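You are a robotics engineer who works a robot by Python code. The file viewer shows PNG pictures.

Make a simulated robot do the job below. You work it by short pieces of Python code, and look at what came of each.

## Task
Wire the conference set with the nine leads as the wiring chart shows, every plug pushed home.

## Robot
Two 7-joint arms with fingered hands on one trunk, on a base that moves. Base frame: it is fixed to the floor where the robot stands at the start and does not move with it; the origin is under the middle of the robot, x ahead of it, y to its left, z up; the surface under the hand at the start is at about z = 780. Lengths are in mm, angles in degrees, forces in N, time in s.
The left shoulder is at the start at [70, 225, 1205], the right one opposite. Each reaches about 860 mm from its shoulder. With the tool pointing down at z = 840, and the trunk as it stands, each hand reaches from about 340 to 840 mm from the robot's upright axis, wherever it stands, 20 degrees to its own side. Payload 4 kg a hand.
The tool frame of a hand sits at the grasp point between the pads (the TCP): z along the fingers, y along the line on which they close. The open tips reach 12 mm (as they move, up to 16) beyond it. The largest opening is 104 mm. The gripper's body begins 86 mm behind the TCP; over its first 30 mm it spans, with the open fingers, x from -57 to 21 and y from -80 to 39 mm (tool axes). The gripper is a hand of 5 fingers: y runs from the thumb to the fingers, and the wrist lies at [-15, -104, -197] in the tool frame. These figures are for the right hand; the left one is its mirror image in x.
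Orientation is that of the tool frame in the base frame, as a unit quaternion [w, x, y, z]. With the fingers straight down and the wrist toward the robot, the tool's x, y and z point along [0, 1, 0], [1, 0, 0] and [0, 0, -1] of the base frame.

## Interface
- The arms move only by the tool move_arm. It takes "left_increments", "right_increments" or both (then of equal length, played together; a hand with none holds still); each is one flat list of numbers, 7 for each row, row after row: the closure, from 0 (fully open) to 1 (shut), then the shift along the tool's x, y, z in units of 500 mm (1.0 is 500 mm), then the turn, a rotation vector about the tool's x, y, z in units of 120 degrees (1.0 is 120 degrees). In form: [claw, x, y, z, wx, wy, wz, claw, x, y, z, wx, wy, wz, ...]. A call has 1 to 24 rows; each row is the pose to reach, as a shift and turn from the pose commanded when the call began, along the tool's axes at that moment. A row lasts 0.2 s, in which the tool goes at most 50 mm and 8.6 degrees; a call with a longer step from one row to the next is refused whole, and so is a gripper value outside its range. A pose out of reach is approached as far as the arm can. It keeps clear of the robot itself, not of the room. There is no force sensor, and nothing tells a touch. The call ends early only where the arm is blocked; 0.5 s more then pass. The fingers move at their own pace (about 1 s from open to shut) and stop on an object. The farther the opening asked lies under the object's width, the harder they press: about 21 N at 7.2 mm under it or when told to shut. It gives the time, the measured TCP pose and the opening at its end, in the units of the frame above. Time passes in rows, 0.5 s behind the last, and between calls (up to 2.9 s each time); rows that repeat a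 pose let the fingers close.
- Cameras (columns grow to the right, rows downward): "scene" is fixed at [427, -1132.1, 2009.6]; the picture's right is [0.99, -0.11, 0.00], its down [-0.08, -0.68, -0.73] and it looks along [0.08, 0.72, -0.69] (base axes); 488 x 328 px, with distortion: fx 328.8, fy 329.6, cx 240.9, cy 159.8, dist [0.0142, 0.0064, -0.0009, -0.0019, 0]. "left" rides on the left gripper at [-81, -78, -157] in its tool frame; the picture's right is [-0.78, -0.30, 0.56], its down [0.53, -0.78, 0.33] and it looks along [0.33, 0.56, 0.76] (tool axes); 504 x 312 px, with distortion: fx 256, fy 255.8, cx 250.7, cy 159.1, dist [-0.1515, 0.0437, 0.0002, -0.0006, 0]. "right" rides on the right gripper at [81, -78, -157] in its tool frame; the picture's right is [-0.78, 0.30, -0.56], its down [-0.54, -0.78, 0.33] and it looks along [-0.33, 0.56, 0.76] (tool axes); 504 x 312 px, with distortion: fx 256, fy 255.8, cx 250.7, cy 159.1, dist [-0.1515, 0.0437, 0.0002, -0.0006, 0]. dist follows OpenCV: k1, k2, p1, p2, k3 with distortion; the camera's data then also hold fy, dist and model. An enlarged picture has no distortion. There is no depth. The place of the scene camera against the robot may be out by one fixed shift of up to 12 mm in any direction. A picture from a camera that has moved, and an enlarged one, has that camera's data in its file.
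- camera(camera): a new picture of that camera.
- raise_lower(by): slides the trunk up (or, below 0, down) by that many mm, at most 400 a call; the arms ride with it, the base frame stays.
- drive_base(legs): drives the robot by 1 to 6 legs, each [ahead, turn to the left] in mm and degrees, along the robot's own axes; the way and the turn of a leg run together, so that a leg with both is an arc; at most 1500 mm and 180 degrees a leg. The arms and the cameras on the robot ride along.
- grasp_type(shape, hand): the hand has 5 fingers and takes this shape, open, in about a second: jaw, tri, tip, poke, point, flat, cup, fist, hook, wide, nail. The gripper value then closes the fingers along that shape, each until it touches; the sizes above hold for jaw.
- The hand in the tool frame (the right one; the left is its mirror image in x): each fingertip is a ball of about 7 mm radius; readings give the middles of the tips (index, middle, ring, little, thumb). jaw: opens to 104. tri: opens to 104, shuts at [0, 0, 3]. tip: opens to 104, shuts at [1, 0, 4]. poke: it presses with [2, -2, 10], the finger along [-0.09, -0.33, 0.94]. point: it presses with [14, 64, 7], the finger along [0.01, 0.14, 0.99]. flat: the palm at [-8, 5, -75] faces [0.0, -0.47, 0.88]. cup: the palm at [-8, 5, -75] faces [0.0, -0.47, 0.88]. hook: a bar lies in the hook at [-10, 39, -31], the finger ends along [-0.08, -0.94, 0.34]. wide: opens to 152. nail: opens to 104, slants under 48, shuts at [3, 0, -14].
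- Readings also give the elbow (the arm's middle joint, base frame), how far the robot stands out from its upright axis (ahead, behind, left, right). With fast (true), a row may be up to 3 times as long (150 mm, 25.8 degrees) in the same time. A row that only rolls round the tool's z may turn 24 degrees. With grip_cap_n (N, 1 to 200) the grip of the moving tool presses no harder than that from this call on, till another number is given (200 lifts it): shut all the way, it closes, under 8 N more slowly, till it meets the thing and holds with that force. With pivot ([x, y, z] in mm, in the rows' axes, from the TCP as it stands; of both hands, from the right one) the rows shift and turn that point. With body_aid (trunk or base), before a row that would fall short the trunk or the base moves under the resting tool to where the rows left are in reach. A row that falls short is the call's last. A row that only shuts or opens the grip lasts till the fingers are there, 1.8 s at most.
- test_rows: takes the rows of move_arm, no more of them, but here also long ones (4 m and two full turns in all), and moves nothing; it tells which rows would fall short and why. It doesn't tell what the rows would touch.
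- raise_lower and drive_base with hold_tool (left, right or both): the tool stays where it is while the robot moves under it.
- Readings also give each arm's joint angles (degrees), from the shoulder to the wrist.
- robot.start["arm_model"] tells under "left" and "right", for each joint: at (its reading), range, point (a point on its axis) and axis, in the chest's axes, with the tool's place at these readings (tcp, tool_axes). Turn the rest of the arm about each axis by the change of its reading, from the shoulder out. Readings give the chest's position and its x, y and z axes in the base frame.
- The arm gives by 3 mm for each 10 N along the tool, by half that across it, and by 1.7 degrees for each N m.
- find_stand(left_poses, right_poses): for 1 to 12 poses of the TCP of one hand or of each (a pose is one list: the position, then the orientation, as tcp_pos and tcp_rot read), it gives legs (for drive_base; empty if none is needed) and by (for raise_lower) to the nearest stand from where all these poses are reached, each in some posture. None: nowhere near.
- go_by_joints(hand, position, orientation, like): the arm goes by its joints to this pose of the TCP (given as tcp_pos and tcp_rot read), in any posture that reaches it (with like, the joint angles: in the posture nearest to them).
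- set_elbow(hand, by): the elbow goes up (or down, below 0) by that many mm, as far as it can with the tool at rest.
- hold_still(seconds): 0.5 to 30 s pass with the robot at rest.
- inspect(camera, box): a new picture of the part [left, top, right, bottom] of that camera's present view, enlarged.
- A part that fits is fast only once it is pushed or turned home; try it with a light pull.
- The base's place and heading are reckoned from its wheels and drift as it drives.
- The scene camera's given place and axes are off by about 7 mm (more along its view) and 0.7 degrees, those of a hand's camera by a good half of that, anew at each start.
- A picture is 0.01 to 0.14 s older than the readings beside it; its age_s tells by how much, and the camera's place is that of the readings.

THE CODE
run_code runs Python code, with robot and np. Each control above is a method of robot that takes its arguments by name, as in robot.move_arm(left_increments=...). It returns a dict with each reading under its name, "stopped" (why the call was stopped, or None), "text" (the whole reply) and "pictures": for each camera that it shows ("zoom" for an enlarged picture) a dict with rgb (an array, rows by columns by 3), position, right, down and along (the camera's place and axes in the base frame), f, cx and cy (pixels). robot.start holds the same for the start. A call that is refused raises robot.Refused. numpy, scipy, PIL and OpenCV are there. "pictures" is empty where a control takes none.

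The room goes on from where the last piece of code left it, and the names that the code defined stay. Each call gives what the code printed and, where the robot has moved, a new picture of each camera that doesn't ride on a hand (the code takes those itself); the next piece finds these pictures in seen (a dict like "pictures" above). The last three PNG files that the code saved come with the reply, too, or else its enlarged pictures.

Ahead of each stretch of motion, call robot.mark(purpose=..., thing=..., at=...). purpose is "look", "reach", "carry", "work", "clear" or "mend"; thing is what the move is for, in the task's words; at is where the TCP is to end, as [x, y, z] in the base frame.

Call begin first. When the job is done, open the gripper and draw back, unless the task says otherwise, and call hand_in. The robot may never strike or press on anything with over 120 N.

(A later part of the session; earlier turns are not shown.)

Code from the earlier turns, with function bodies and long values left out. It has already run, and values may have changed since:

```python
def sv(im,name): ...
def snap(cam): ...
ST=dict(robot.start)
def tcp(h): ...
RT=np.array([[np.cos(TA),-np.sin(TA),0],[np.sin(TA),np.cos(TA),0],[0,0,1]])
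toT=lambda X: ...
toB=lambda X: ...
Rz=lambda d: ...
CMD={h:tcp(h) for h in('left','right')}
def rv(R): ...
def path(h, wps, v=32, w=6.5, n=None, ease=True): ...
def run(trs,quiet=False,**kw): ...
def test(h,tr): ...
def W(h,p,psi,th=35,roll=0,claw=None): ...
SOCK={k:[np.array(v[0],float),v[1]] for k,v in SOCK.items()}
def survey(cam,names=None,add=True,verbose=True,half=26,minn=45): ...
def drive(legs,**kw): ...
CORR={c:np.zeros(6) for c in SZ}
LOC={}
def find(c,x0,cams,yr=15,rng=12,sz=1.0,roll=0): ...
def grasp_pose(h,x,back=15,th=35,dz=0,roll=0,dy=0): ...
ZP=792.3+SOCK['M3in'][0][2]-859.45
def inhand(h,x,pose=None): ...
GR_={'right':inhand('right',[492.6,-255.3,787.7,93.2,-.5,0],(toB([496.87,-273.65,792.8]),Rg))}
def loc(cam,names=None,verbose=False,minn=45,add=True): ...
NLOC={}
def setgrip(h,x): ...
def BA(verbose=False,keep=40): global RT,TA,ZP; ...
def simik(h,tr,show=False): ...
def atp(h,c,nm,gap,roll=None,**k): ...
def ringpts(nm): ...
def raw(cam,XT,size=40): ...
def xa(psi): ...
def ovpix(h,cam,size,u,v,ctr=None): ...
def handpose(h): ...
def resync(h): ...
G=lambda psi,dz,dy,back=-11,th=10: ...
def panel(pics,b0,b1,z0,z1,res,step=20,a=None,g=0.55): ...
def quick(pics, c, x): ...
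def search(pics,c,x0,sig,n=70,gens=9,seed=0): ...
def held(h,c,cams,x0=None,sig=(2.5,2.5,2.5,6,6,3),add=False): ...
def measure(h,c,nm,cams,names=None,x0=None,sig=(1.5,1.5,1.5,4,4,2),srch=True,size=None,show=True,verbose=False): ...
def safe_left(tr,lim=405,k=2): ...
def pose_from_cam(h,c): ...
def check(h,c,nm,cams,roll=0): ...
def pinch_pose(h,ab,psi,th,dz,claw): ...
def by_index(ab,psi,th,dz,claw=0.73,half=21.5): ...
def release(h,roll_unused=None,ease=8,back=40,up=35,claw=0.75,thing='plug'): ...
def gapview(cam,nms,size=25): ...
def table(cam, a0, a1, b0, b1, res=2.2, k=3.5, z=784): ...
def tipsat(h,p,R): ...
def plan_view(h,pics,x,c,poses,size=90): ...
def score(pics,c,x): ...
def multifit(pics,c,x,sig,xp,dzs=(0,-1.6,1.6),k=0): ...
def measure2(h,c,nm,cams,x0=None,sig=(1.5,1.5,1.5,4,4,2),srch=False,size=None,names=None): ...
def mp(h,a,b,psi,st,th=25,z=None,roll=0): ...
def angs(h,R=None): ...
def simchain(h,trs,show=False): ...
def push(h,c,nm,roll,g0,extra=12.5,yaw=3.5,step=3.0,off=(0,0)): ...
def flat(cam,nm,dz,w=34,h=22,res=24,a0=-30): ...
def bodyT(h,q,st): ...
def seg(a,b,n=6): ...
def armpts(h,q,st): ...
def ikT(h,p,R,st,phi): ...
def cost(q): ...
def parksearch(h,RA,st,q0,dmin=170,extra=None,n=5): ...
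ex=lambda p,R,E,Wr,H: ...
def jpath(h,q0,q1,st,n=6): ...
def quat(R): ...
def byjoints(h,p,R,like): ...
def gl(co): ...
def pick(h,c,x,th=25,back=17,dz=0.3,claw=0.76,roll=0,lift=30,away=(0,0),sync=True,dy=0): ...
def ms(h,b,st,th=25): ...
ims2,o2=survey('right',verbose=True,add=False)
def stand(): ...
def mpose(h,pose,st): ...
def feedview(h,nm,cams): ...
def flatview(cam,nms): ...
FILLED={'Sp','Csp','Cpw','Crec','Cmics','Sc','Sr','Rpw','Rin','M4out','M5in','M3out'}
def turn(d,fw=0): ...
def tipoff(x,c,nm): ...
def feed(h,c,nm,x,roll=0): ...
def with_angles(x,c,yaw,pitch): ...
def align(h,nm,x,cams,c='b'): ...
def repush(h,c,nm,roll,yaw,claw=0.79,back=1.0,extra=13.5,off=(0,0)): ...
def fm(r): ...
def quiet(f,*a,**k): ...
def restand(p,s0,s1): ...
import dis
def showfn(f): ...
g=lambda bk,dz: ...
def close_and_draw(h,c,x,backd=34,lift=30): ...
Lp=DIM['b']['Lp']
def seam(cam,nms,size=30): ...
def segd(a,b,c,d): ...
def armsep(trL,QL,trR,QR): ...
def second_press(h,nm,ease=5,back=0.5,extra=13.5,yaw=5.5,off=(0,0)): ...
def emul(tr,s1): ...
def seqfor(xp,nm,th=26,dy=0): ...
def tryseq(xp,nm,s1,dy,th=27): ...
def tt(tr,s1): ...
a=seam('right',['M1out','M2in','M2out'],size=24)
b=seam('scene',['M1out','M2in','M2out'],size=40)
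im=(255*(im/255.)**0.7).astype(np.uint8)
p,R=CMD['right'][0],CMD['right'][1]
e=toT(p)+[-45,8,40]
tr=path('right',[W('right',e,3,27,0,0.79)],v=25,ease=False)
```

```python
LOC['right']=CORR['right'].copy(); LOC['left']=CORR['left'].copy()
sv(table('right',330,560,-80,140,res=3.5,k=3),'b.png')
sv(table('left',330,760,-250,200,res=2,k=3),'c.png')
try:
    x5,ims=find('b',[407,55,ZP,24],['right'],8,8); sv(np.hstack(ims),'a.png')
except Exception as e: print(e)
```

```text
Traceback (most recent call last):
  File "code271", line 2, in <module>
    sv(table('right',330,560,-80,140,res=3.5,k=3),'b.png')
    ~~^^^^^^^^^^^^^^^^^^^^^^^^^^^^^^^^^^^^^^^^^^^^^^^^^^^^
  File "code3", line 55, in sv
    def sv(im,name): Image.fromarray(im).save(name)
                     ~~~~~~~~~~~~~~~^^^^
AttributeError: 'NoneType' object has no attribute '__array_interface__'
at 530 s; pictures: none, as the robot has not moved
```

```python
for c,fn in (('left','c.png'),('scene','b.png')):
    im=table(c,330,760,-250,200,res=2,k=3 if c=='left' else 6)
    if im is not None: sv(im,fn)
    else: print(c,'none')
x5=np.array([407.3,55,ZP,24.3,0,0])
for th in (24,27):
    p,R=grasp_pose('right',x5,9,th); ph=p+[0,0,28]
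    p2,_=grasp_pose('right',x5,17.5,th)
    tr=path('right',[(ph,R,0.8)])
    Q=quiet(simik,'right',tr+[(p,R,0.8),(p2,R,0.8),(p2+[0,0,30],R,0.8)]); print(len(tr),Q[:,:7].min(0).round(),Q[:,:7].max(0).round())
    print(quiet(test,'right',tr+[(p,R,0.8),(p2,R,0.8),(p2+[0,0,30],R,0.8)])['text'][:200])
```

```text
6 [  55.    3.  -91.   69.   22. -113.  162.] [  70.   13.  -87.   83.   35. -104.  165.]
every row is in reach
right fingertips at the last pose, as now bent (base frame): [[381.0, 126.0, 817.0], [348.0, 128.0, 845.0], [332.0, 119.0, 844.0], [321.0, 112.0, 846.0], [357.0, 154.0, 819.0]]
6 [  52.    4.  -90.   70.   16. -113.  162.] [  70.   13.  -84.   83.   34. -105.  165.]
every row is in reach
right fingertips at the last pose, as now bent (base frame): [[381.0, 126.0, 818.0], [347.0, 127.0, 844.0], [331.0, 118.0, 842.0], [320.0, 111.0, 843.0], [357.0, 154.0, 819.0]]
at 530 s; pictures: scene, c.png, b.png
```

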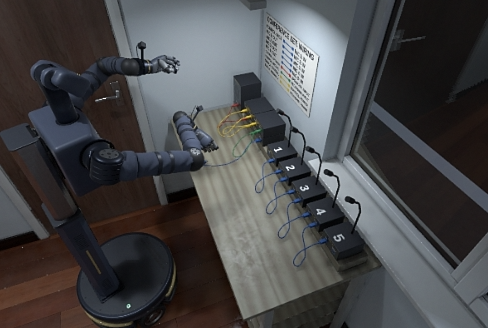

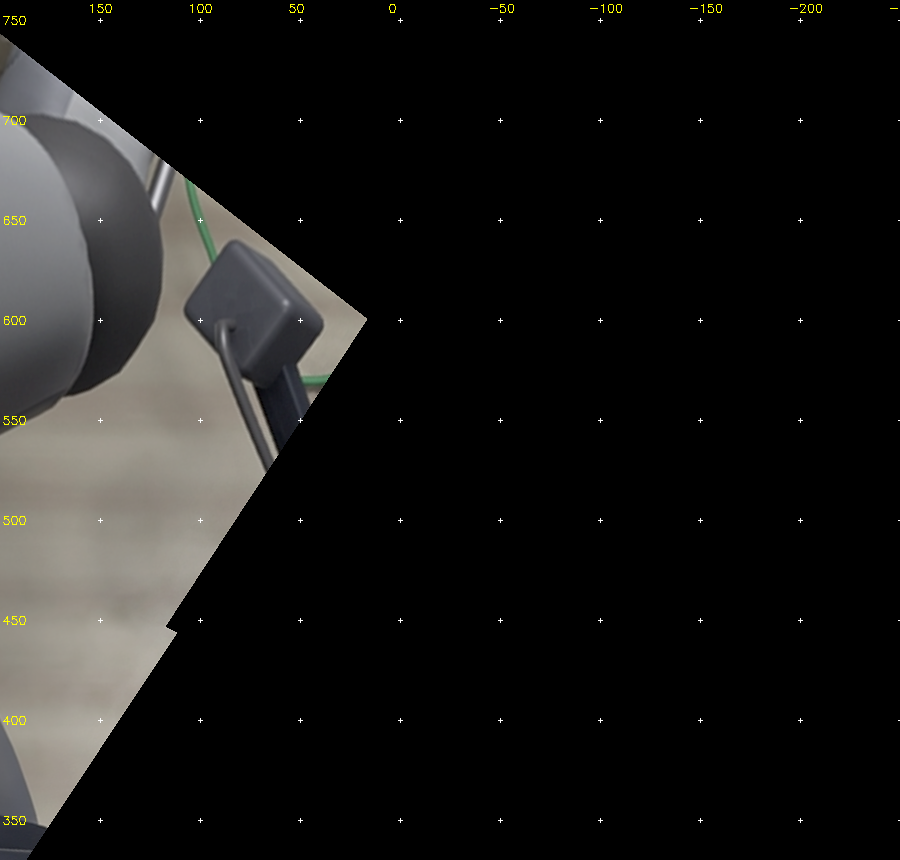

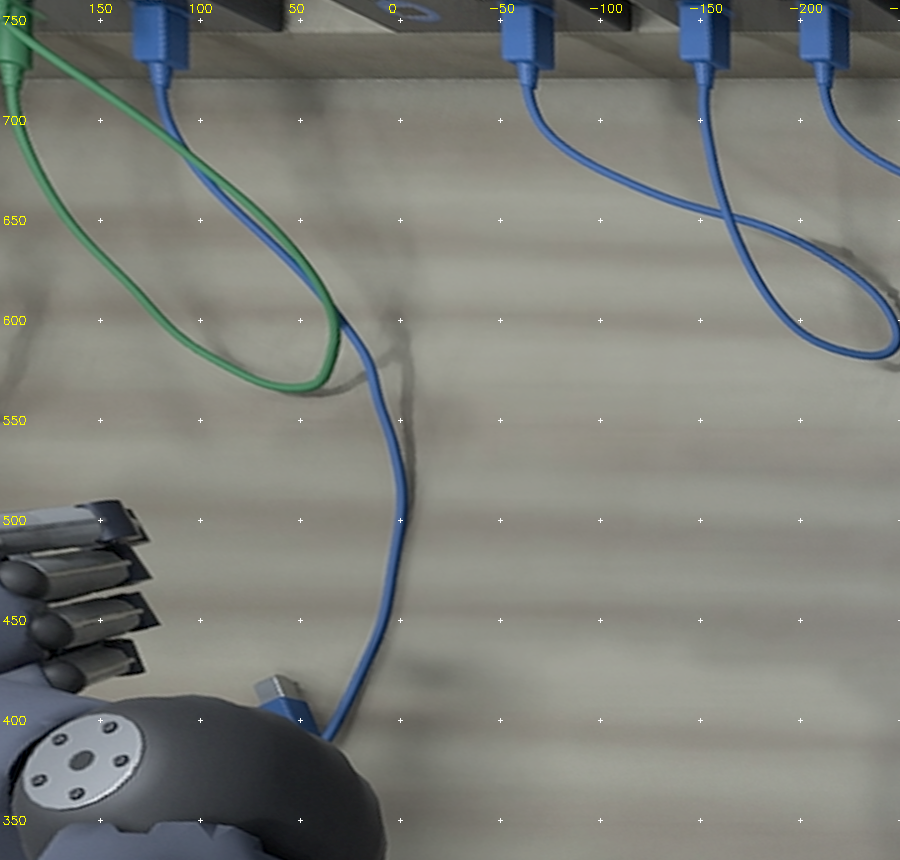

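```python
p,R=grasp_pose('right',x5,9,27); ph=p+[0,0,28]
tr=path('right',[(ph,R,0.79)])
run({'right':tr})
LOC['right']=CORR['right'].copy()
x,ims=find('b',[407.3,55,ZP,24.3],['right'],6,8); sv(np.hstack(ims),'a.png')
sv(table('right',350,470,-10,110,res=6,k=3),'b.png')
```

```text
right t=531.5 T=[403.74  52.64 802.3 ] meas-cmd(T)=[ 0.15 -0.9   0.71] rot(T)=[-0.06 -0.13 -0.26] w=20.8 q=[  58    5  -89   74   24 -107  165] elbowT=[ 263. -196. 1033.]
Traceback (most recent call last):
  File "code27", line 4, in find
    x,sd,D,E=fitplug(pics,c,x,[5,5,sz,10,2,.01 if c!='b' else 2],rngs=(3,2,1.4,1,.8)); print('plug',x,'+-',sd,[len(e['I']) for p,e in E])
             ~~~~~~~^^^^^^^^^^^^^^^^^^^^^^^^^^^^^^^^^^^^^^^^^^^^^^^^^^^^^^^^^^^^^^^^^
  File "code24", line 63, in fitplug
    f_=least_squares(full,np.r_[x,[D[d] for d in dims]],x_scale='jac',max_nfev=30); x=f_.x[:6]; D.update(zip(dims,f_.x[6:]))
  File "code24", line 61, in full
    r=res(y); r=np.sign(r)*np.sqrt(np.log1p(r*r))*0.5
  File "code24", line 59, in res
    return np.concatenate(r)
           ~~~~~~~~~~~~~~^^^
ValueError: need at least one array to concatenate
at 532 s; pictures: scene
```

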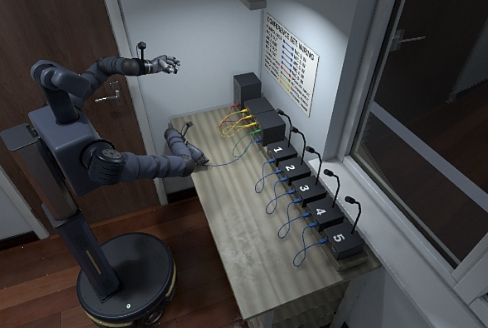

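```python
r=robot.camera(camera='right'); sv(r['pictures']['right']['rgb'],'a.png')
im=table('right',350,470,-10,110,res=6,k=3)
if im is not None: sv(im,'b.png')
print(LOC['right'],CORR['right'])
```

```text
[-1.57  3.73  4.5  -0.18 -0.34 -0.33] [-1.57  3.73  4.5  -0.18 -0.34 -0.33]
at 532 s; pictures: a.png
```

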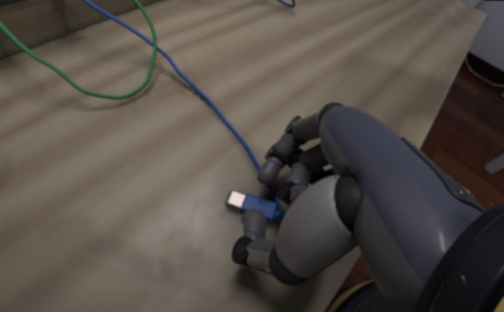

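```python
showfn(raw); showfn(find); showfn(survey)
```

```text
8: 
9: shot cam, XT size call3 ->p proj p toB XT call1 call2 unpack_seq ->u, v p 'f' binary_sub toB XT call1 p 'position' binary_sub - p 'along' binary_sub @ / ->sc 500 size, sc * / ->k 
10: np array k 0 250 k, u * - build_list3 0 k 200 k, v * - build_list3 build_list2 call1 ->M gam cv2 warpAffine np asarray p 'rgb' binary_sub call1 M (500, 400) cv2 INTER_CUBIC ('flags',) call4 0.6 call2 return_val

2: 
3: cams get_iter cam swap build_list0 swap get_iter for_iter ->cam visible cam toB x0 None 3 binary_sli call1 3 call3 to_bool pop_jump_i jump_backw shot cam, x0 None 3 binary_sli call2 list_appen jump_backw end_for ->pics ->cam coarse pics None 1 binary_sli c list x0 call1 0 build_list1 6 len x0 call1 - * + rng, yr call5 ->x, roll x 5 -> 
4: fitplug pics, c x 5 5 sz 10 2 c 'b' compare_op pop_jump_i 0.01 jump_forwa 2 build_list6 (3, 2, 1.4, 1, 0.8) ('rngs',) call5 unpack_seq ->x, sd ->D, E print 'plug' x '+-' sd, E get_iter p e swap build_list0 swap get_iter for_iter unpack_seq ->p, e len e 'I' binary_sub call1 list_appen jump_backw end_for swap ->e ->p call5 
5: x, pics get_iter p swap build_list0 swap get_iter for_iter ->p overlay p, x c, E c 'r' compare_op pop_jump_i 75 jump_forwa 60 ('size',) call5 list_appen jump_backw end_for swap ->p build_tupl2 return_val 
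None: swap 
3: swap ->cam reraise 
None: swap 
4: swap ->e ->p reraise 
None: swap 
5: swap ->p reraise

55: 
56: snap cam call1 build_list0 ->ims VIEW 0 copy copy binary_sub 1 += swap swap -> build_map0 ->out 
57: names copy to_bool pop_jump_i SOCK get_iter extended_a for_iter ->nm 
58: SOCK nm binary_sub unpack_seq ->X, c 
59: visible cam toB X call1 call2 to_bool pop_jump_i jump_backw 
60: zfix cam toB X call1 45 ('size',) call3 ->p fix p, cam call2 ->pf 
61: ringfit pf, X c, half call4 unpack_seq ->r, im 
62: np ascontiguousarray im call1 ->im cv2 putText im, nm ' ' + cam + (3, 14) 0 0.5 (255, 255, 0) 1 call7 ims append im call1 
63: r to_bool pop_jump_i jump_backw r 'n' binary_sub minn compare_op pop_jump_i jump_backw 
64: r, out nm -> 
65: verbose to_bool pop_jump_i print cam, nm r 'X' binary_sub 'R %.2f n %d rms %.2f' r 'R' binary_sub r 'n' binary_sub r 'rms' binary_sub build_tupl3 % call4 
66: add to_bool pop_jump_i jump_backw OBS append dict cam VIEW 0 binary_sub STAND 0 binary_sub nm meta p call1 r 'uv' binary_sub r 'n' binary_sub r 'R' binary_sub np linalg norm toB r 'X' binary_sub call1 pf 'position' binary_sub - call1 / ('cam', 'view', 'stand', 'name', 'p', 'uv', 'n', 'Rang') call8 call1 extended_a jump_backw 
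57: end_for 
67: ims, out build_tupl2 return_val
at 532 s; pictures: none, as the robot has not moved
```

```python
snap('right'); LOC['right']=CORR['right'].copy()
x,ims=find('b',[407.3,55,ZP,24.3],['right'],6,8); sv(np.hstack(ims),'a.png')
sv(table('right',350,470,-10,110,res=6,k=3),'b.png')
```

```text
plug [409.31  53.31 786.97  25.05  -1.14  -0.02] +- [0.16 0.25 0.63 0.83 1.6  1.56] [42, 42]
at 532 s; pictures: a.png, b.png
```

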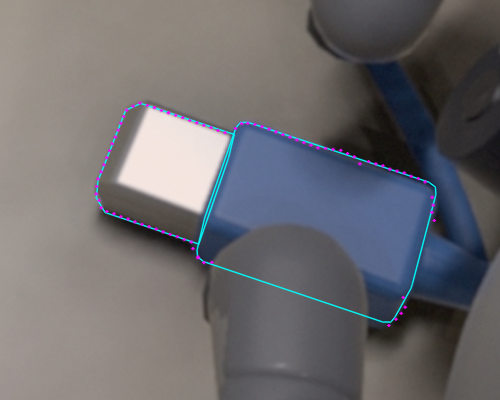

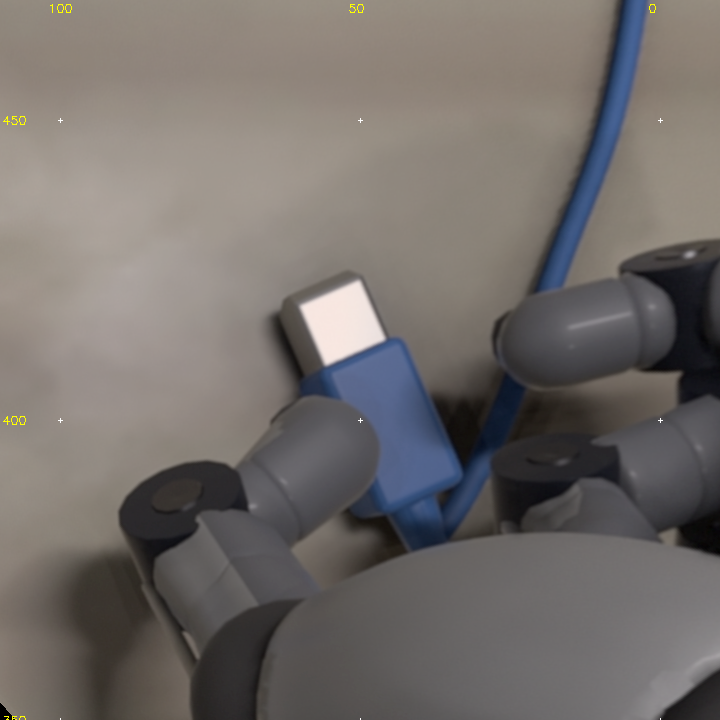

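```python
x=np.array([409.3,53.3,ZP+0.2,24.8,0,0]); XB5=x.copy()
quiet(resync,'right')
g=lambda bk,dz: grasp_pose('right',x,bk,27,dz,0,0.5)+(0.79,)
tr=path('right',[g(8,14),g(8.5,3.5),g(11.5,1.3),g(17,0.6)],v=8,w=6,ease=False)
print(len(tr)); t=quiet(test,'right',tr)['text']; print(t[:22]); assert t.startswith('every')
run({'right':tr})
snap('right')
sv(raw('right',np.array([395,46,790.]),size=70),'a.png')
```

```text
5
every row is in reach

right t=533.0 T=[398.77  47.89 774.6 ] meas-cmd(T)=[ 0.64 -1.03  0.41] rot(T)=[ 0.17 -0.16 -0.19] w=20.9 q=[  57    5  -91   73   23 -104  167] elbowT=[ 255. -199. 1025.]
at 533 s; pictures: scene, a.png
```

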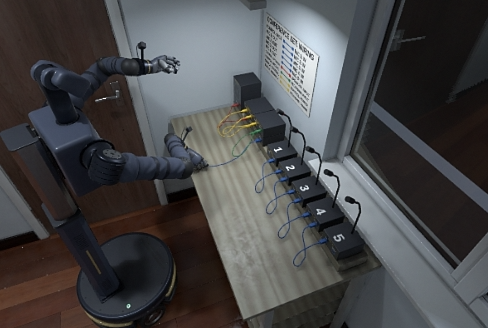

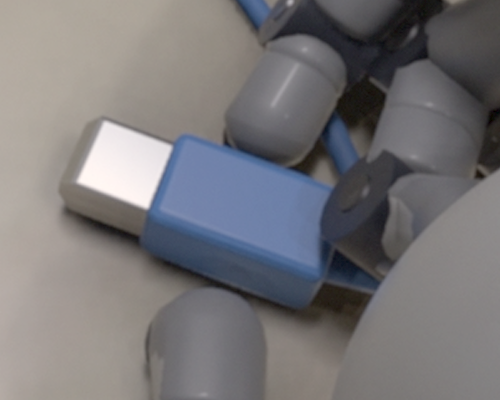

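```python
x,ims=find('b',[408,53,ZP,25],['right'],6,5); sv(np.hstack(ims),'a.png')
pt,Rt=tcp('right')
for i in (0,1,4):
    tp=toT(pt+Rt@np.array(ST['right_fingertips'][i])); print(i,(Rz(x[3]).T@(tp-x[:3])).round(1))
```

```text
plug [405.36  52.96 787.22  23.92  -0.89   1.86] +- [0.2  0.26 0.61 0.81 1.53 1.69] [61, 42]
0 [-11.8 -20.    0.3]
1 [-37.5   2.3  26.6]
4 [-13.3  17.1   1.5]
at 533 s; pictures: a.png
```

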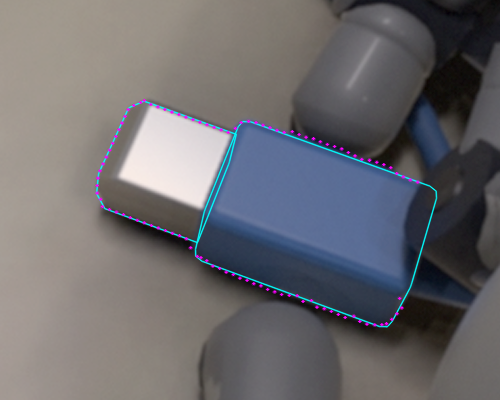

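```python
p,R=CMD['right'][0].copy(),CMD['right'][1].copy()
d=RT@Rz(24.5)@np.array([-5.5,2.8,0])
run({'right':[(p+d*0.5,R,0.80),(p+d,R,0.81),(p+d,R,1.0)]},grip_cap_n=8)
p=p+d
xs=np.array([404.3,53.3,ZP+0.7,24,0,0]); GR_['right']=inhand('right',xs,(p+[0,0,1.0],R))
aw=toB(np.array([22,-4,0.]))
robot.mark(purpose='carry',thing='blue lead to MIC 1 IN',at=[float(v) for v in p+aw+[0,0,36]])
run({'right':[(p,R,1.0)]+[(p+[0,0,36*k]+aw*k*k,R,1.0) for k in (0.2,0.55,1)]},grip_cap_n=200)
snap('right'); LOC['right']=CORR['right'].copy()
showfn(held)
sv(raw('right',toT(CMD['right'][0])+[0,0,12],size=90),'a.png')
```

```text
right t=534.7 T=[391.47  49.16 774.8 ] meas-cmd(T)=[-0.5  -0.02  0.61] rot(T)=[ 0.17 -0.16 -0.19] w=11.8 q=[  56    5  -91   74   23 -105  167] elbowT=[ 255. -198. 1021.]
right t=536.0 T=[413.82  45.86 811.3 ] meas-cmd(T)=[-0.15  0.68  1.11] rot(T)=[ 0.16 -0.05 -0.18] w=9.9 q=[  60    7  -88   76   24 -107  164] elbowT=[ 269. -204. 1038.]

27: 
28: cams get_iter for_iter ->cam loc cam, add ('add',) call2 jump_backw end_for 
29: x0 pop_jump_i predict h GR_ h binary_sub call2 jump_forwa x0 ->x0 list sig call1 ->sig 
30: c 'b' compare_op pop_jump_i 0.01 sig 5 -> 
31: cams get_iter cam swap build_list0 swap get_iter for_iter ->cam visible cam toB x0 None 3 binary_sli call1 call2 to_bool pop_jump_i jump_backw shot cam, x0 None 3 binary_sli c 'r' compare_op pop_jump_i 75 jump_forwa 55 call3 list_appen jump_backw end_for ->pics ->cam 
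32: search pics, c x0, sig call4 ->x1 
33: fitplug pics, c x1, sig (1.45, 1.4, 1, 0.8) x0 ('rngs', 'xp') call6 unpack_seq ->x, sd ->D, E print 'plug' x '+-' sd, E get_iter p e swap build_list0 swap get_iter for_iter unpack_seq ->p, e len e 'I' binary_sub call1 list_appen jump_backw end_for swap ->e ->p 'moved' x, x0 - call7 print 'tips in plug' tips_in_plug h, x call2 ravel call0 call2 
34: x, pics get_iter p swap build_list0 swap get_iter for_iter ->p overlay p, x c, E c 'r' compare_op pop_jump_i 75 jump_forwa 60 ('size',) call5 list_appen jump_backw end_for swap ->p build_tupl2 return_val 
None: swap 
31: swap ->cam reraise 
None: swap 
33: swap ->e ->p reraise 
None: swap 
34: swap ->p reraise
at 536 s; pictures: scene, a.png
```

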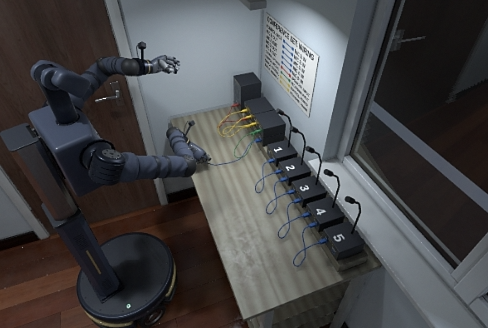

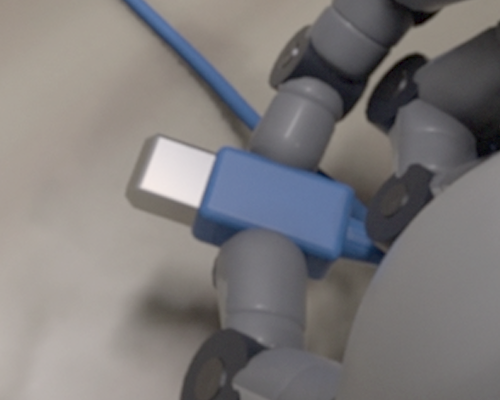

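```python
_loc=loc
def loc(cam,*a,**k):
    snap(cam); LOC[cam]=CORR[cam].copy(); NLOC[cam]=0
try:
    xx,ims=held('right','b',['right'],sig=(5,3,2,8,8,4))
finally:
    loc=_loc
sv(np.hstack(ims),'a.png')
sv(raw('scene',toT(CMD['right'][0])+[10,-20,0],size=160),'b.png')
```

```text
plug [420.51  49.82 822.62  26.49  -0.84  -0.4 ] +- [0.13 0.23 0.51 0.88 1.69 1.72] [51, 42] moved [-5.79  0.52  0.19  2.49 -0.84 -0.4 ]
tips in plug [ -9.95 -12.34   1.78 -11.53  13.01   3.36]
at 536 s; pictures: a.png, b.png
```

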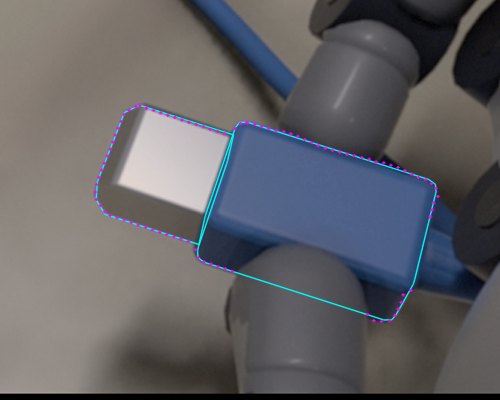

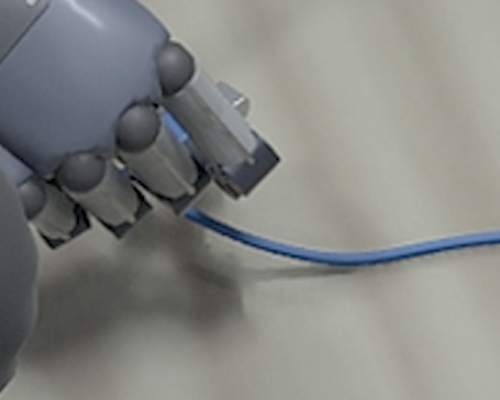

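```python
x=xx.copy(); x[4:]*=0.6; setgrip('right',x)
tr=path('right',[W('right',np.array([440,36,880.]),29,27,0,1.0)],v=25,ease=False)
Q=quiet(simik,'right',tr); print(len(tr),Q[-1].round()); t=quiet(test,'right',tr)['text']; print(t[:22]); assert t.startswith('every')
s0=stand(); s1=(28,-57,8,s0[3])
print('hand after',restand(toT(tr[-1][0]),s0,s1).round())
for dy in (-6,0,6):
    rows=[atp('right','b','M1in',g_,0,ang=(dy+a_,0)) for g_,a_ in ((13,2),(2,0),(-7,0),(-15,-4))]
    print(dy,tt(rows,s1))
run({'right':tr})
r=drive([[181,-12.5]])
print(np.round(stand(),1))
ims,o=survey('right',['M1in','M5out'],add=True,verbose=True)
ims2,o2=survey('left',['M1in','M5out'],add=True,verbose=True)
print(SOCK['M1in'])
if ims+ims2: sv(np.hstack(ims+ims2),'a.png')
```

```text
4 [  70.   12.  -91.   85.   33. -108.  161.  302. -230. 1093.  299.   77. 1049.]
every row is in reach

hand after [632. -48. 880.]
Traceback (most recent call last):
  File "code281", line 8, in <module>
    print(dy,tt(rows,s1))
             ~~^^^^^^^^^
  File "code258", line 5, in tt
    t=quiet(test,'right',emul(tr,s1))['text'].split('\n')[0]
      ~~~~~^^^^^^^^^^^^^^^^^^^^^^^^^^
  File "code220", line 4, in quiet
    return f(*a,**k)
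  File "code15", line 51, in test
    r=robot.test_rows(**{h+'_increments':rows(h,tr)}); print(r['text']); return r
                                         ~~~~^^^^^^
TypeError: 'list' object is not callable
at 536 s; pictures: scene
```

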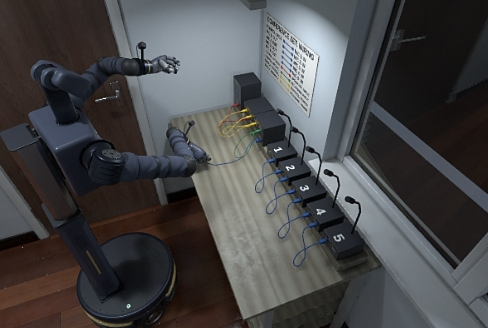

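```python
import types,builtins,gc
showfn(run); showfn(test)
def gl(code):
    s=set(i.argval for i in dis.get_instructions(code) if i.opname=='LOAD_GLOBAL')
    for c in code.co_consts:
        if isinstance(c,types.CodeType): s|=gl(c)
    return s
used=set()
for k_,f_ in list(globals().items()):
    if isinstance(f_,types.FunctionType) and f_.__globals__ is globals(): used|=gl(f_.__code__)
print({k_:type(globals().get(k_)).__name__ for k_ in sorted(used) if not hasattr(builtins,k_) and not callable(globals().get(k_))})
print([o for o in gc.get_objects() if isinstance(o,types.FunctionType) and o.__name__=='rows'])
showfn(resync); showfn(rv)
```

```text
34: 
35: max <code object <genexpr> at 0x7f5376135830, file "code15", line 35> make_funct trs values call0 get_iter call0 call1 ->N 
36: trs get_iter for_iter ->h list trs, h binary_sub call1 trs, h binary_sub -1 binary_sub build_list1 N len trs, h binary_sub call1 - * + trs, h -> jump_backw end_for 
37: int np ceil N 24 / call1 call1 ->k int np ceil N, k / call1 call1 ->m 
38: range 0 N, m call3 get_iter extended_a for_iter ->i 
39: upd robot move_arm () build_map0 trs items call0 get_iter h t swap build_map0 swap get_iter for_iter unpack_seq ->h, t h '_increments' + rows h, t i, i m + binary_sli call2 map_add jump_backw end_for swap ->t ->h dict_merge kw dict_merge call1 call1 ->r 
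40: trs items call0 get_iter for_iter unpack_seq ->h, t 
41: t, i i, m + binary_sli -1 binary_sub unpack_seq ->p, R ->c np array p call1 np array R call1 build_tupl2 CMD h -> c CLAW h -> jump_backw 
40: end_for 
42: r 'stopped' binary_sub to_bool pop_jump_i jump_backw 
43: print 'STOPPED' r 'stopped' binary_sub call2 print r 'text' binary_sub call1 
44: trs get_iter for_iter ->h status h call1 tcp h call1 CMD h -> jump_backw end_for 
45: r swap return_val 
38: end_for 
46: quiet to_bool pop_jump_i 
47: trs get_iter for_iter ->h status h call1 jump_backw end_for 
48: r return_val 
None: swap 
39: swap ->t ->h reraise

49: 
50: len tr call1 24 compare_op pop_jump_i np linspace 0 len tr call1 1 - 24 call3 round call0 astype int call1 get_iter i swap build_list0 swap get_iter for_iter ->i, tr i binary_sub list_appen jump_backw end_for ->tr ->i 
51: robot test_rows () build_map0 h '_increments' + rows h, tr call2 build_map1 dict_merge call1 ->r print r 'text' binary_sub call1 r return_val 
None: swap 
50: swap ->i reraise
{'AM': 'dict', 'CAMT': 'dict', 'CLAW': 'dict', 'CMD': 'dict', 'CORR': 'dict', 'CUR': 'dict', 'DIM': 'dict', 'FILLED': 'set', 'GR_': 'dict', 'Image': 'module', 'LABEL': 'dict', 'LIM': 'ndarray', 'LOC': 'dict', 'Lp': 'float', 'MNT': 'dict', 'NAME': 'dict', 'NLOC': 'dict', 'OBS': 'list', 'PC': 'dict', 'PRI': 'dict', 'RA': 'float', 'RB': 'float', 'RT': 'ndarray', 'SOCK': 'dict', 'ST': 'dict', 'STAND': 'list', 'SZ': 'dict', 'TA': 'float64', 'VC': 'dict', 'VIEW': 'list', 'Z0': 'dict', 'ZP': 'float64', '_a': 'ndarray', '_r': 'ndarray', 'contextlib': 'module', 'cv2': 'module', 'dis': 'module', 'io': 'module', 'ndi': 'module', 'np': 'module', 'piv': 'ndarray', 'q0': 'ndarray', 'robot': 'Robot', 'rows': 'list', 'st': 'tuple', 'types': 'module', 'x': 'ndarray'}
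[<function rows at 0x7f5375ef77e0>]

13: 
14: handpose h call1 CMD h -> return_con

6: Rot from_matrix R call1 as_rotvec True ('degrees',) call1 return_val
at 536 s; pictures: none, as the robot has not moved
```

```python
_f=[o for o in gc.get_objects() if isinstance(o,types.FunctionType) and o.__name__=='rows']
rows=_f[0]; showfn(rows)
print(quiet(test,'right',tr)['text'][:22])
for dy in (-6,0,6):
    rr_=[atp('right','b','M1in',g_,0,ang=(dy+a_,0)) for g_,a_ in ((13,2),(2,0),(-7,0),(-15,-4))]
    print(dy,tt(rr_,s1))
```

```text
27: 
28: CMD h binary_sub unpack_seq ->p0, R0_ build_list0 ->out 
29: tr get_iter for_iter unpack_seq ->p, R ->c, out float c call1 build_list1 R0_ T p, p0 - @ 500 / get_iter x swap build_list0 swap get_iter for_iter ->x float x call1 list_appen jump_backw end_for swap ->x + rv R0_ T R @ call1 120 / get_iter x swap build_list0 swap get_iter for_iter ->x float x call1 list_appen jump_backw end_for swap ->x + += ->out jump_backw end_for 
30: out return_val 
None: swap 
29: swap ->x reraise 
None: swap 
29: swap ->x reraise
every row is in reach

-6 ok
0 ok
6 ok
at 536 s; pictures: scene
```

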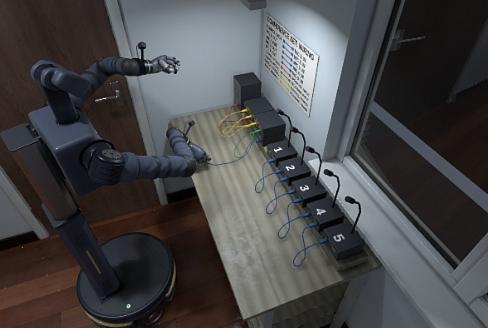

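```python
robot.mark(purpose='carry',thing='blue lead to MIC 1 IN',at=[float(v) for v in atp('right','b','M1in',13,0)[0]])
run({'right':tr})
r=drive([[181,-12.5]])
print(np.round(stand(),1))
ims,o=survey('right',['M1in','M5out'],add=True,verbose=True)
ims2,o2=survey('left',['M1in','M5out'],add=True,verbose=True)
print(SOCK['M1in'])
if ims+ims2: sv(np.hstack(ims+ims2),'a.png')
r=robot.camera(camera='right'); sv(r['pictures']['right']['rgb'],'b.png')
```

```text
right t=537.3 T=[439.97  36.58 880.4 ] meas-cmd(T)=[-0.03  0.58  0.4 ] rot(T)=[0.08 0.04 0.12] w=9.7 q=[  66   12  -86   84   28 -109  157] elbowT=[ 293. -233. 1074.]
None [37.9, -52.5, 21.5] [615.0, 270.0, 462.0, 340.0]
left t=539.2 T=[ 585.62   76.13 1290.1 ] meas-cmd(T)=[0. 0. 0.] rot(T)=[0. 0. 0.] w=24.7 q=[ 96  33 -67 121  35 -97 147] elbowT=[ 324.  374. 1242.]
right t=539.2 T=[632.72 -52.53 879.7 ] meas-cmd(T)=[0. 0. 0.] rot(T)=[0. 0. 0.] w=9.7 q=[  66   12  -86   84   28 -109  157] elbowT=[ 425. -280. 1076.]
[  26.7  -60.3    7.9 1205.5]
right M1in [720.06 -80.75 853.65] R 10.55 n 62 rms 0.18
[array([720.06, -73.86, 854.01]), 'b']
at 539 s; pictures: scene, a.png, b.png
```

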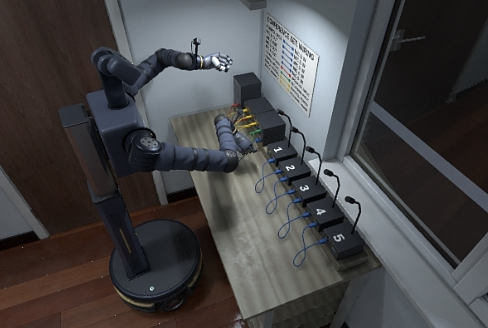

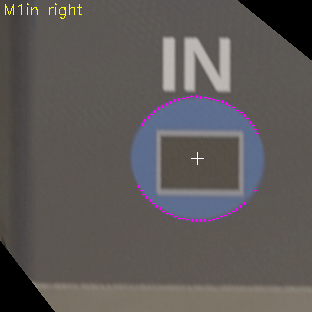

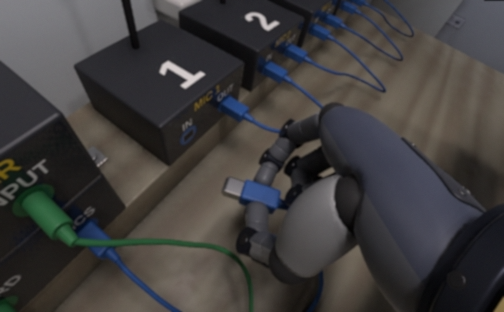

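```python
BA()
print(np.round(stand(),1),SOCK['M1in'],ZP)
ims,o=survey('right',['M1in'],add=False,verbose=True)
for nm in ('M1out','M2in','M2out','Cmics'):
    try: check('right','b',nm,['right'])
    except Exception as e: print(nm,e)
```

```text
chi2 724.9 TA 13.42 stands [ 1.57 -2.33 -0.55  1.64 -2.12 -0.83  1.88 -3.1  -0.64  2.04 -1.84 -0.65  1.93 -0.88 -0.79  1.37 -1.59 -0.69  8.14 -3.76 -0.59  7.61 -4.44 -0.57  7.21 -5.12
 -0.65  8.16 -4.23 -0.63  9.66 -4.2  -0.87  8.07 -4.71 -0.65 -1.05  0.15 -0.34 -1.07 -1.78 -0.29] Cmics [719.26  41.37 854.15] len 559.7 worst rms 0.93
left [-0.71 -1.67 -6.59 -0.08 -0.03 -0.14] +- [0.39 0.43 0.75 0.04 0.04 0.05]
right [-1.41  3.86  4.31 -0.17 -0.34 -0.33] +- [0.47 0.42 0.77 0.05 0.04 0.05]
scene [ -0.78  15.73 -10.38   0.21   0.22   0.87] +- [4.31 2.55 1.93 0.08 0.14 0.15]
[  27.   -60.1    8.2 1205.5] [array([719.26, -75.64, 854.15]), 'b'] 786.8498366946217
right M1in [719.26 -75.7  855.59] R 10.44 n 65 rms 0.19
M1out gap face-panel 0.79 +- 0.24 lat [0.03 0.26] ang [0.09 0.07 0.27] [66, 0]
M2in gap face-panel 0.82 +- 0.22 lat [0.3  0.31] ang [-0.53 -0.05 -1.67] [67, 0]
M2out gap face-panel 0.73 +- 0.20 lat [0.04 0.27] ang [-0.    0.15 -0.92] [68, 0]
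Cmics gap face-panel 0.72 +- 0.37 lat [-0.66  0.06] ang [-1.34 -0.41 -1.12] [49, 0]
at 539 s; pictures: a.png
```

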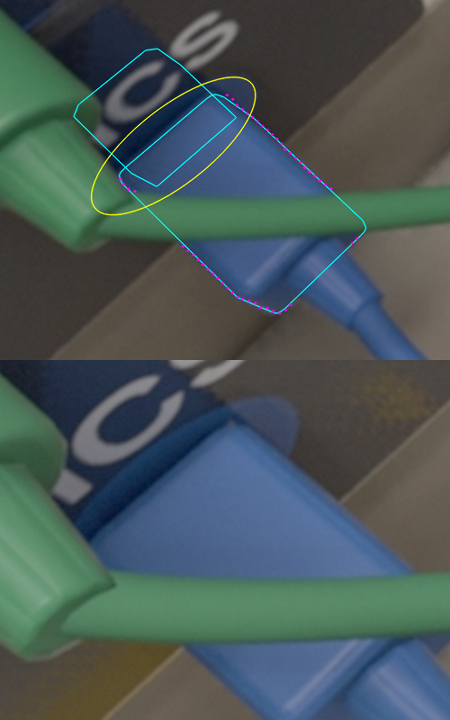

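```python
goal=atp('right','b','M1in',13,0)
tr=path('right',[atp('right','b','M1in',38,0,ang=(6,0)),goal],v=22,w=5)
Q=quiet(simik,'right',tr); print(len(tr),Q[:,:7].min(0).round(),Q[:,:7].max(0).round())
t=quiet(test,'right',tr+[atp('right','b','M1in',-16,0,ang=(-5,0))])['text']; print(t[:100]); assert t.startswith('every')
robot.mark(purpose='carry',thing='blue lead to MIC 1 IN',at=[float(v) for v in goal[0]])
run({'right':tr})
x=measure2('right','b','M1in',['right','scene'],srch=True,sig=(2,2,2,6,5,2))
print(x)
```

```text
6 [  65.    4.  -89.   57.   29. -108.  159.] [  67.   12.  -84.   83.   30. -105.  163.]
every row is in reach
right fingertips at the last pose, as now bent (base frame): [[709.0, 79.0, 85
right t=540.7 T=[682.09 -76.86 842.6 ] meas-cmd(T)=[-2.95 -0.04  0.95] rot(T)=[-0.01  0.15 -0.1 ] w=9.7 q=[  64    4  -82   58   26 -106  160] elbowT=[ 419. -234. 1065.]
starts [(117, np.float64(854.8)), (114, np.float64(854.8)), (119, np.float64(855.0))]
all: plug [688.8  -74.72 854.96   0.26   1.39   1.57] +- [0.07 0.11 0.2 ] tip [-17.06   0.98   1.14] edges [51, 41, 8, 34] rings [4, 7] moved [-4.06  0.92  0.81  0.26  1.39  1.57]
  tips in plug [ -8.95 -13.85   1.54 -10.4   11.54   2.34]
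[688.8  -74.72 854.96   0.26   1.39   1.57]
at 541 s; pictures: scene, a.png
```

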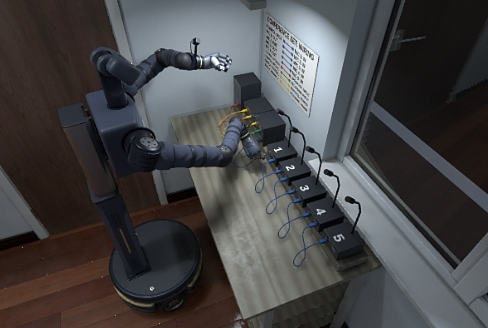

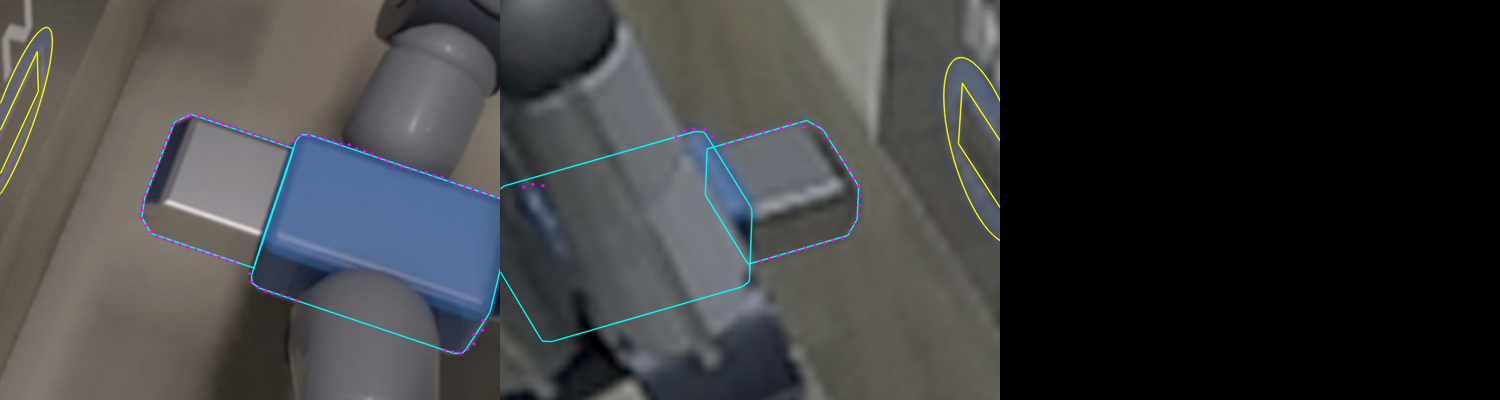

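```python
x2=x.copy(); x2[0]+=1.5; x2[4]=0.8; x2[5]=1.0
x=align('right','M1in',x2,['right','scene'])
print(x)
```

```text
right t=541.7 T=[695.91 -78.41 841.8 ] meas-cmd(T)=[-2.3  -0.54  0.86] rot(T)=[ 0.18 -0.47 -0.07] w=9.7 q=[  65    2  -81   52   26 -103  158] elbowT=[ 421. -218. 1069.]
starts [(111, np.float64(854.1)), (110, np.float64(854.1)), (111, np.float64(854.2))]
all: plug [702.56 -75.6  854.15  -0.46  -0.42   0.36] +- [0.07 0.11 0.2 ] tip [-3.31 -0.07 -0.09] edges [51, 42, 9, 34] rings [4, 7] moved [-1.1   0.04  0.01 -0.46 -0.42  0.36]
  tips in plug [ -8.75 -14.54   1.08 -10.45  10.83   2.15]
right t=543.0 T=[704.43 -78.9  841.3 ] meas-cmd(T)=[-4.2  -0.91  0.39] rot(T)=[-0.16  0.15 -0.09] w=9.6 q=[  66    0  -81   48   26 -101  157] elbowT=[ 417. -211. 1071.]
[702.56 -75.6  854.15  -0.46  -0.42   0.36]
at 543 s; pictures: scene, a.png, b.png
```

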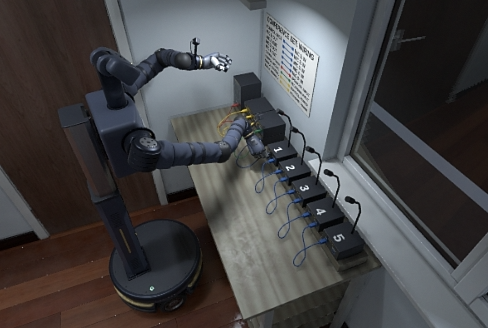

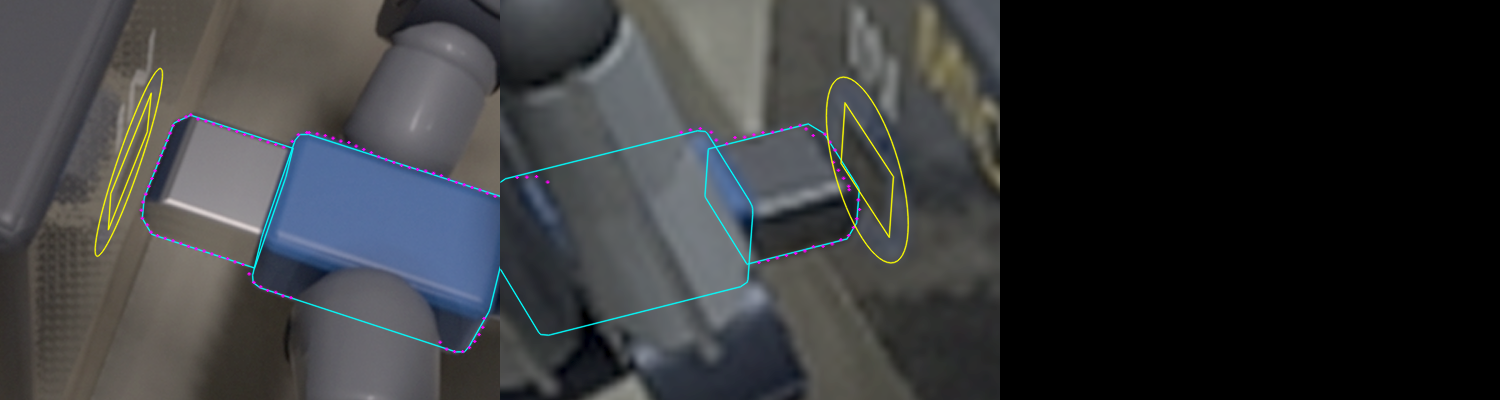

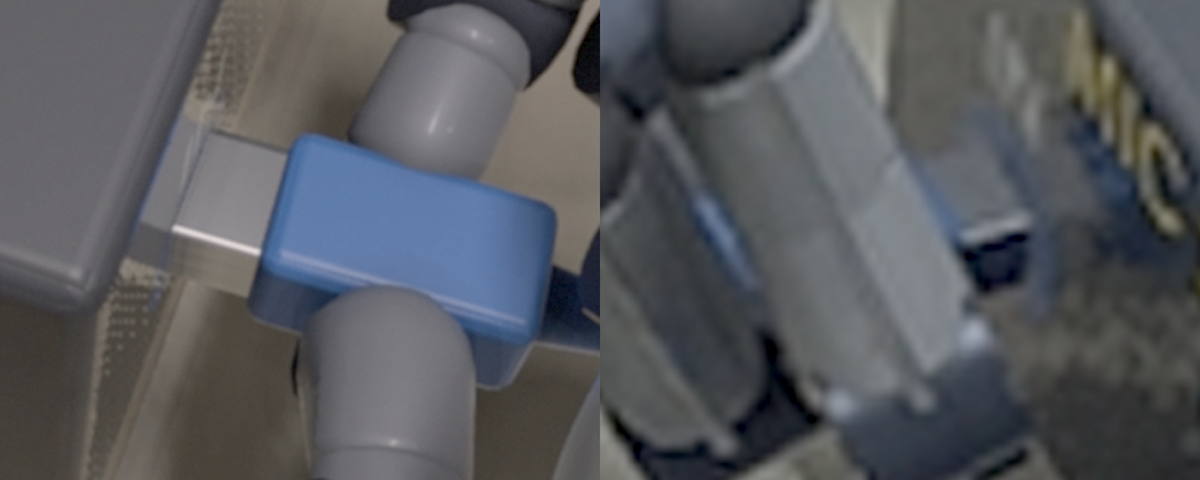

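```python
tr=[atp('right','b','M1in',g_,0,ang=(a_,0)) for g_,a_ in ((-9.5,0),(-12,-1),(-14.5,-2))]
t=quiet(test,'right',tr)['text']; print(t[:22]); assert t.startswith('every')
run({'right':tr})
xx=measure2('right','b','M1in',['right','scene'],sig=(4,2,2,5,4,2))
print(xx[0]+Lp-SOCK['M1in'][0][0])
sv(raw('right',SOCK['M1in'][0]+[-10,0,2],size=45),'b.png')
```

```text
every row is in reach

right t=544.1 T=[708.98 -78.34 842.  ] meas-cmd(T)=[-7.07 -0.5   1.09] rot(T)=[-0.21 -0.28 -0.1 ] w=9.7 q=[  66   -2  -81   43   26 -100  157] elbowT=[ 421. -203. 1074.]
starts [(31, np.float64(854.7)), (30, np.float64(854.4)), (31, np.float64(854.5))]
all: plug [717.48 -76.96 854.53   0.59  -0.79   0.61] +- [0.72 0.37 0.68] tip [11.61 -1.19  0.2 ] edges [33, 1, 4, 0] rings [0, 6] moved [-2.88 -1.33  0.38  2.59 -0.79  0.61]
by cmd tip [18.74 -0.7  -1.  ]  outer: plug [721.04 -76.81 853.88   0.59  -0.79   0.61] +- [0.8  0.62 0.63] tip [15.18 -1.04 -0.45] [6, 0]
  tips in plug [-14.8  -12.82   1.57 -18.18  11.     1.64]
15.179993934786012
at 544 s; pictures: scene, a.png, b.png
```

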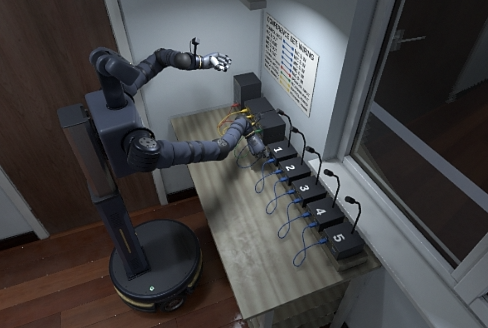

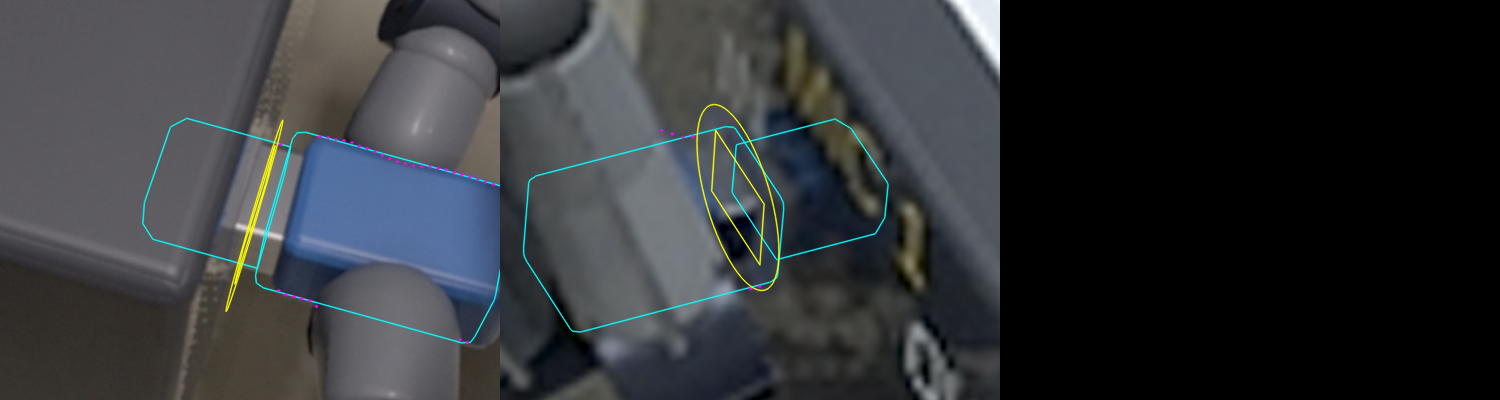

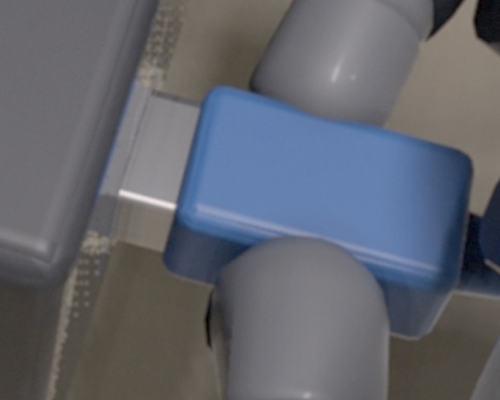

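```python
print(toT(CMD['right'][0]),angs('right'))
tr=[atp('right','b','M1in',g_,0,ang=(a_,0)) for g_,a_ in ((-16.8,-2.8),(-19,-3.6))]
print([toT(q[0]).round(1) for q in tr])
t=quiet(test,'right',tr)['text']; print(t[:22]); assert t.startswith('every')
run({'right':tr})
snap('right')
sv(np.hstack([raw('right',SOCK['M1in'][0]+[-10,0,2],size=45),raw('scene',SOCK['M1in'][0]+[-10,0,2],size=60)]),'b.png')
```

```text
[716.05 -77.84 840.91] [-3.5 27.2 -0.7]
[array([718.3, -77.8, 840.9]), array([720.5, -77.7, 840.9])]
every row is in reach

right t=544.8 T=[714.77 -76.94 842.5 ] meas-cmd(T)=[-5.73  0.78  1.59] rot(T)=[-0.36 -0.23  0.16] w=9.5 q=[ 66  -4 -81  39  26 -99 156] elbowT=[ 419. -187. 1080.]
at 545 s; pictures: scene, b.png
```

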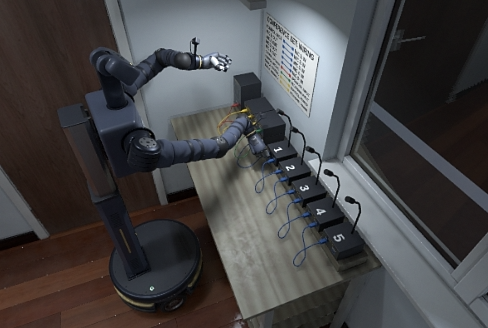

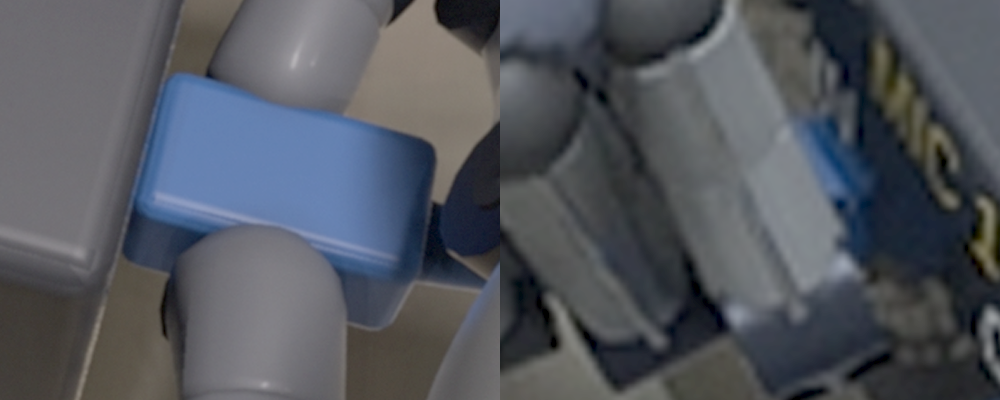

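```python
release('right',ease=5,back=34,up=28,claw=0.79,thing='blue plug in MIC 1 IN')
FILLED.add('M1in')
snap('right'); LOC['right']=CORR['right'].copy()
a=seam('right',['Cmics','M1in','M1out'],size=24); b=seam('scene',['Cmics','M1in','M1out'],size=40)
im=np.vstack([a,b]); im=(255*(im/255.)**0.7).astype(np.uint8); sv(im,'c.png')
for nm in ('M2in','M1out','Cmics','M1in'):
    try: check('right','b',nm,['right'])
    except Exception as e: print(nm,e)
flatview('right',['M1in','M1out'])
```

```text
right t=547.1 T=[678.25 -76.15 870.  ] meas-cmd(T)=[-3.24 -0.03  1.14] rot(T)=[-0.24 -0.39  0.09] w=21.7 q=[  66    3  -81   58   28 -110  162] elbowT=[ 427. -225. 1074.]
M2in gap face-panel -1.29 +- 0.11 lat [ 0.3  -0.78] ang [-0.12  0.61  1.83] [61, 0]
M1out gap face-panel -1.35 +- 0.12 lat [-0.14 -0.66] ang [ 0.36  0.96 -1.  ] [61, 0]
Cmics gap face-panel 5.00 +- 3.00 lat [0. 0.] ang [0. 0. 0.] [0, 0]
M1in gap face-panel -1.48 +- 0.10 lat [0.17 0.01] ang [-0.28  0.04  0.46] [60, 0]
at 547 s; pictures: scene, c.png, a.png, b.png
```

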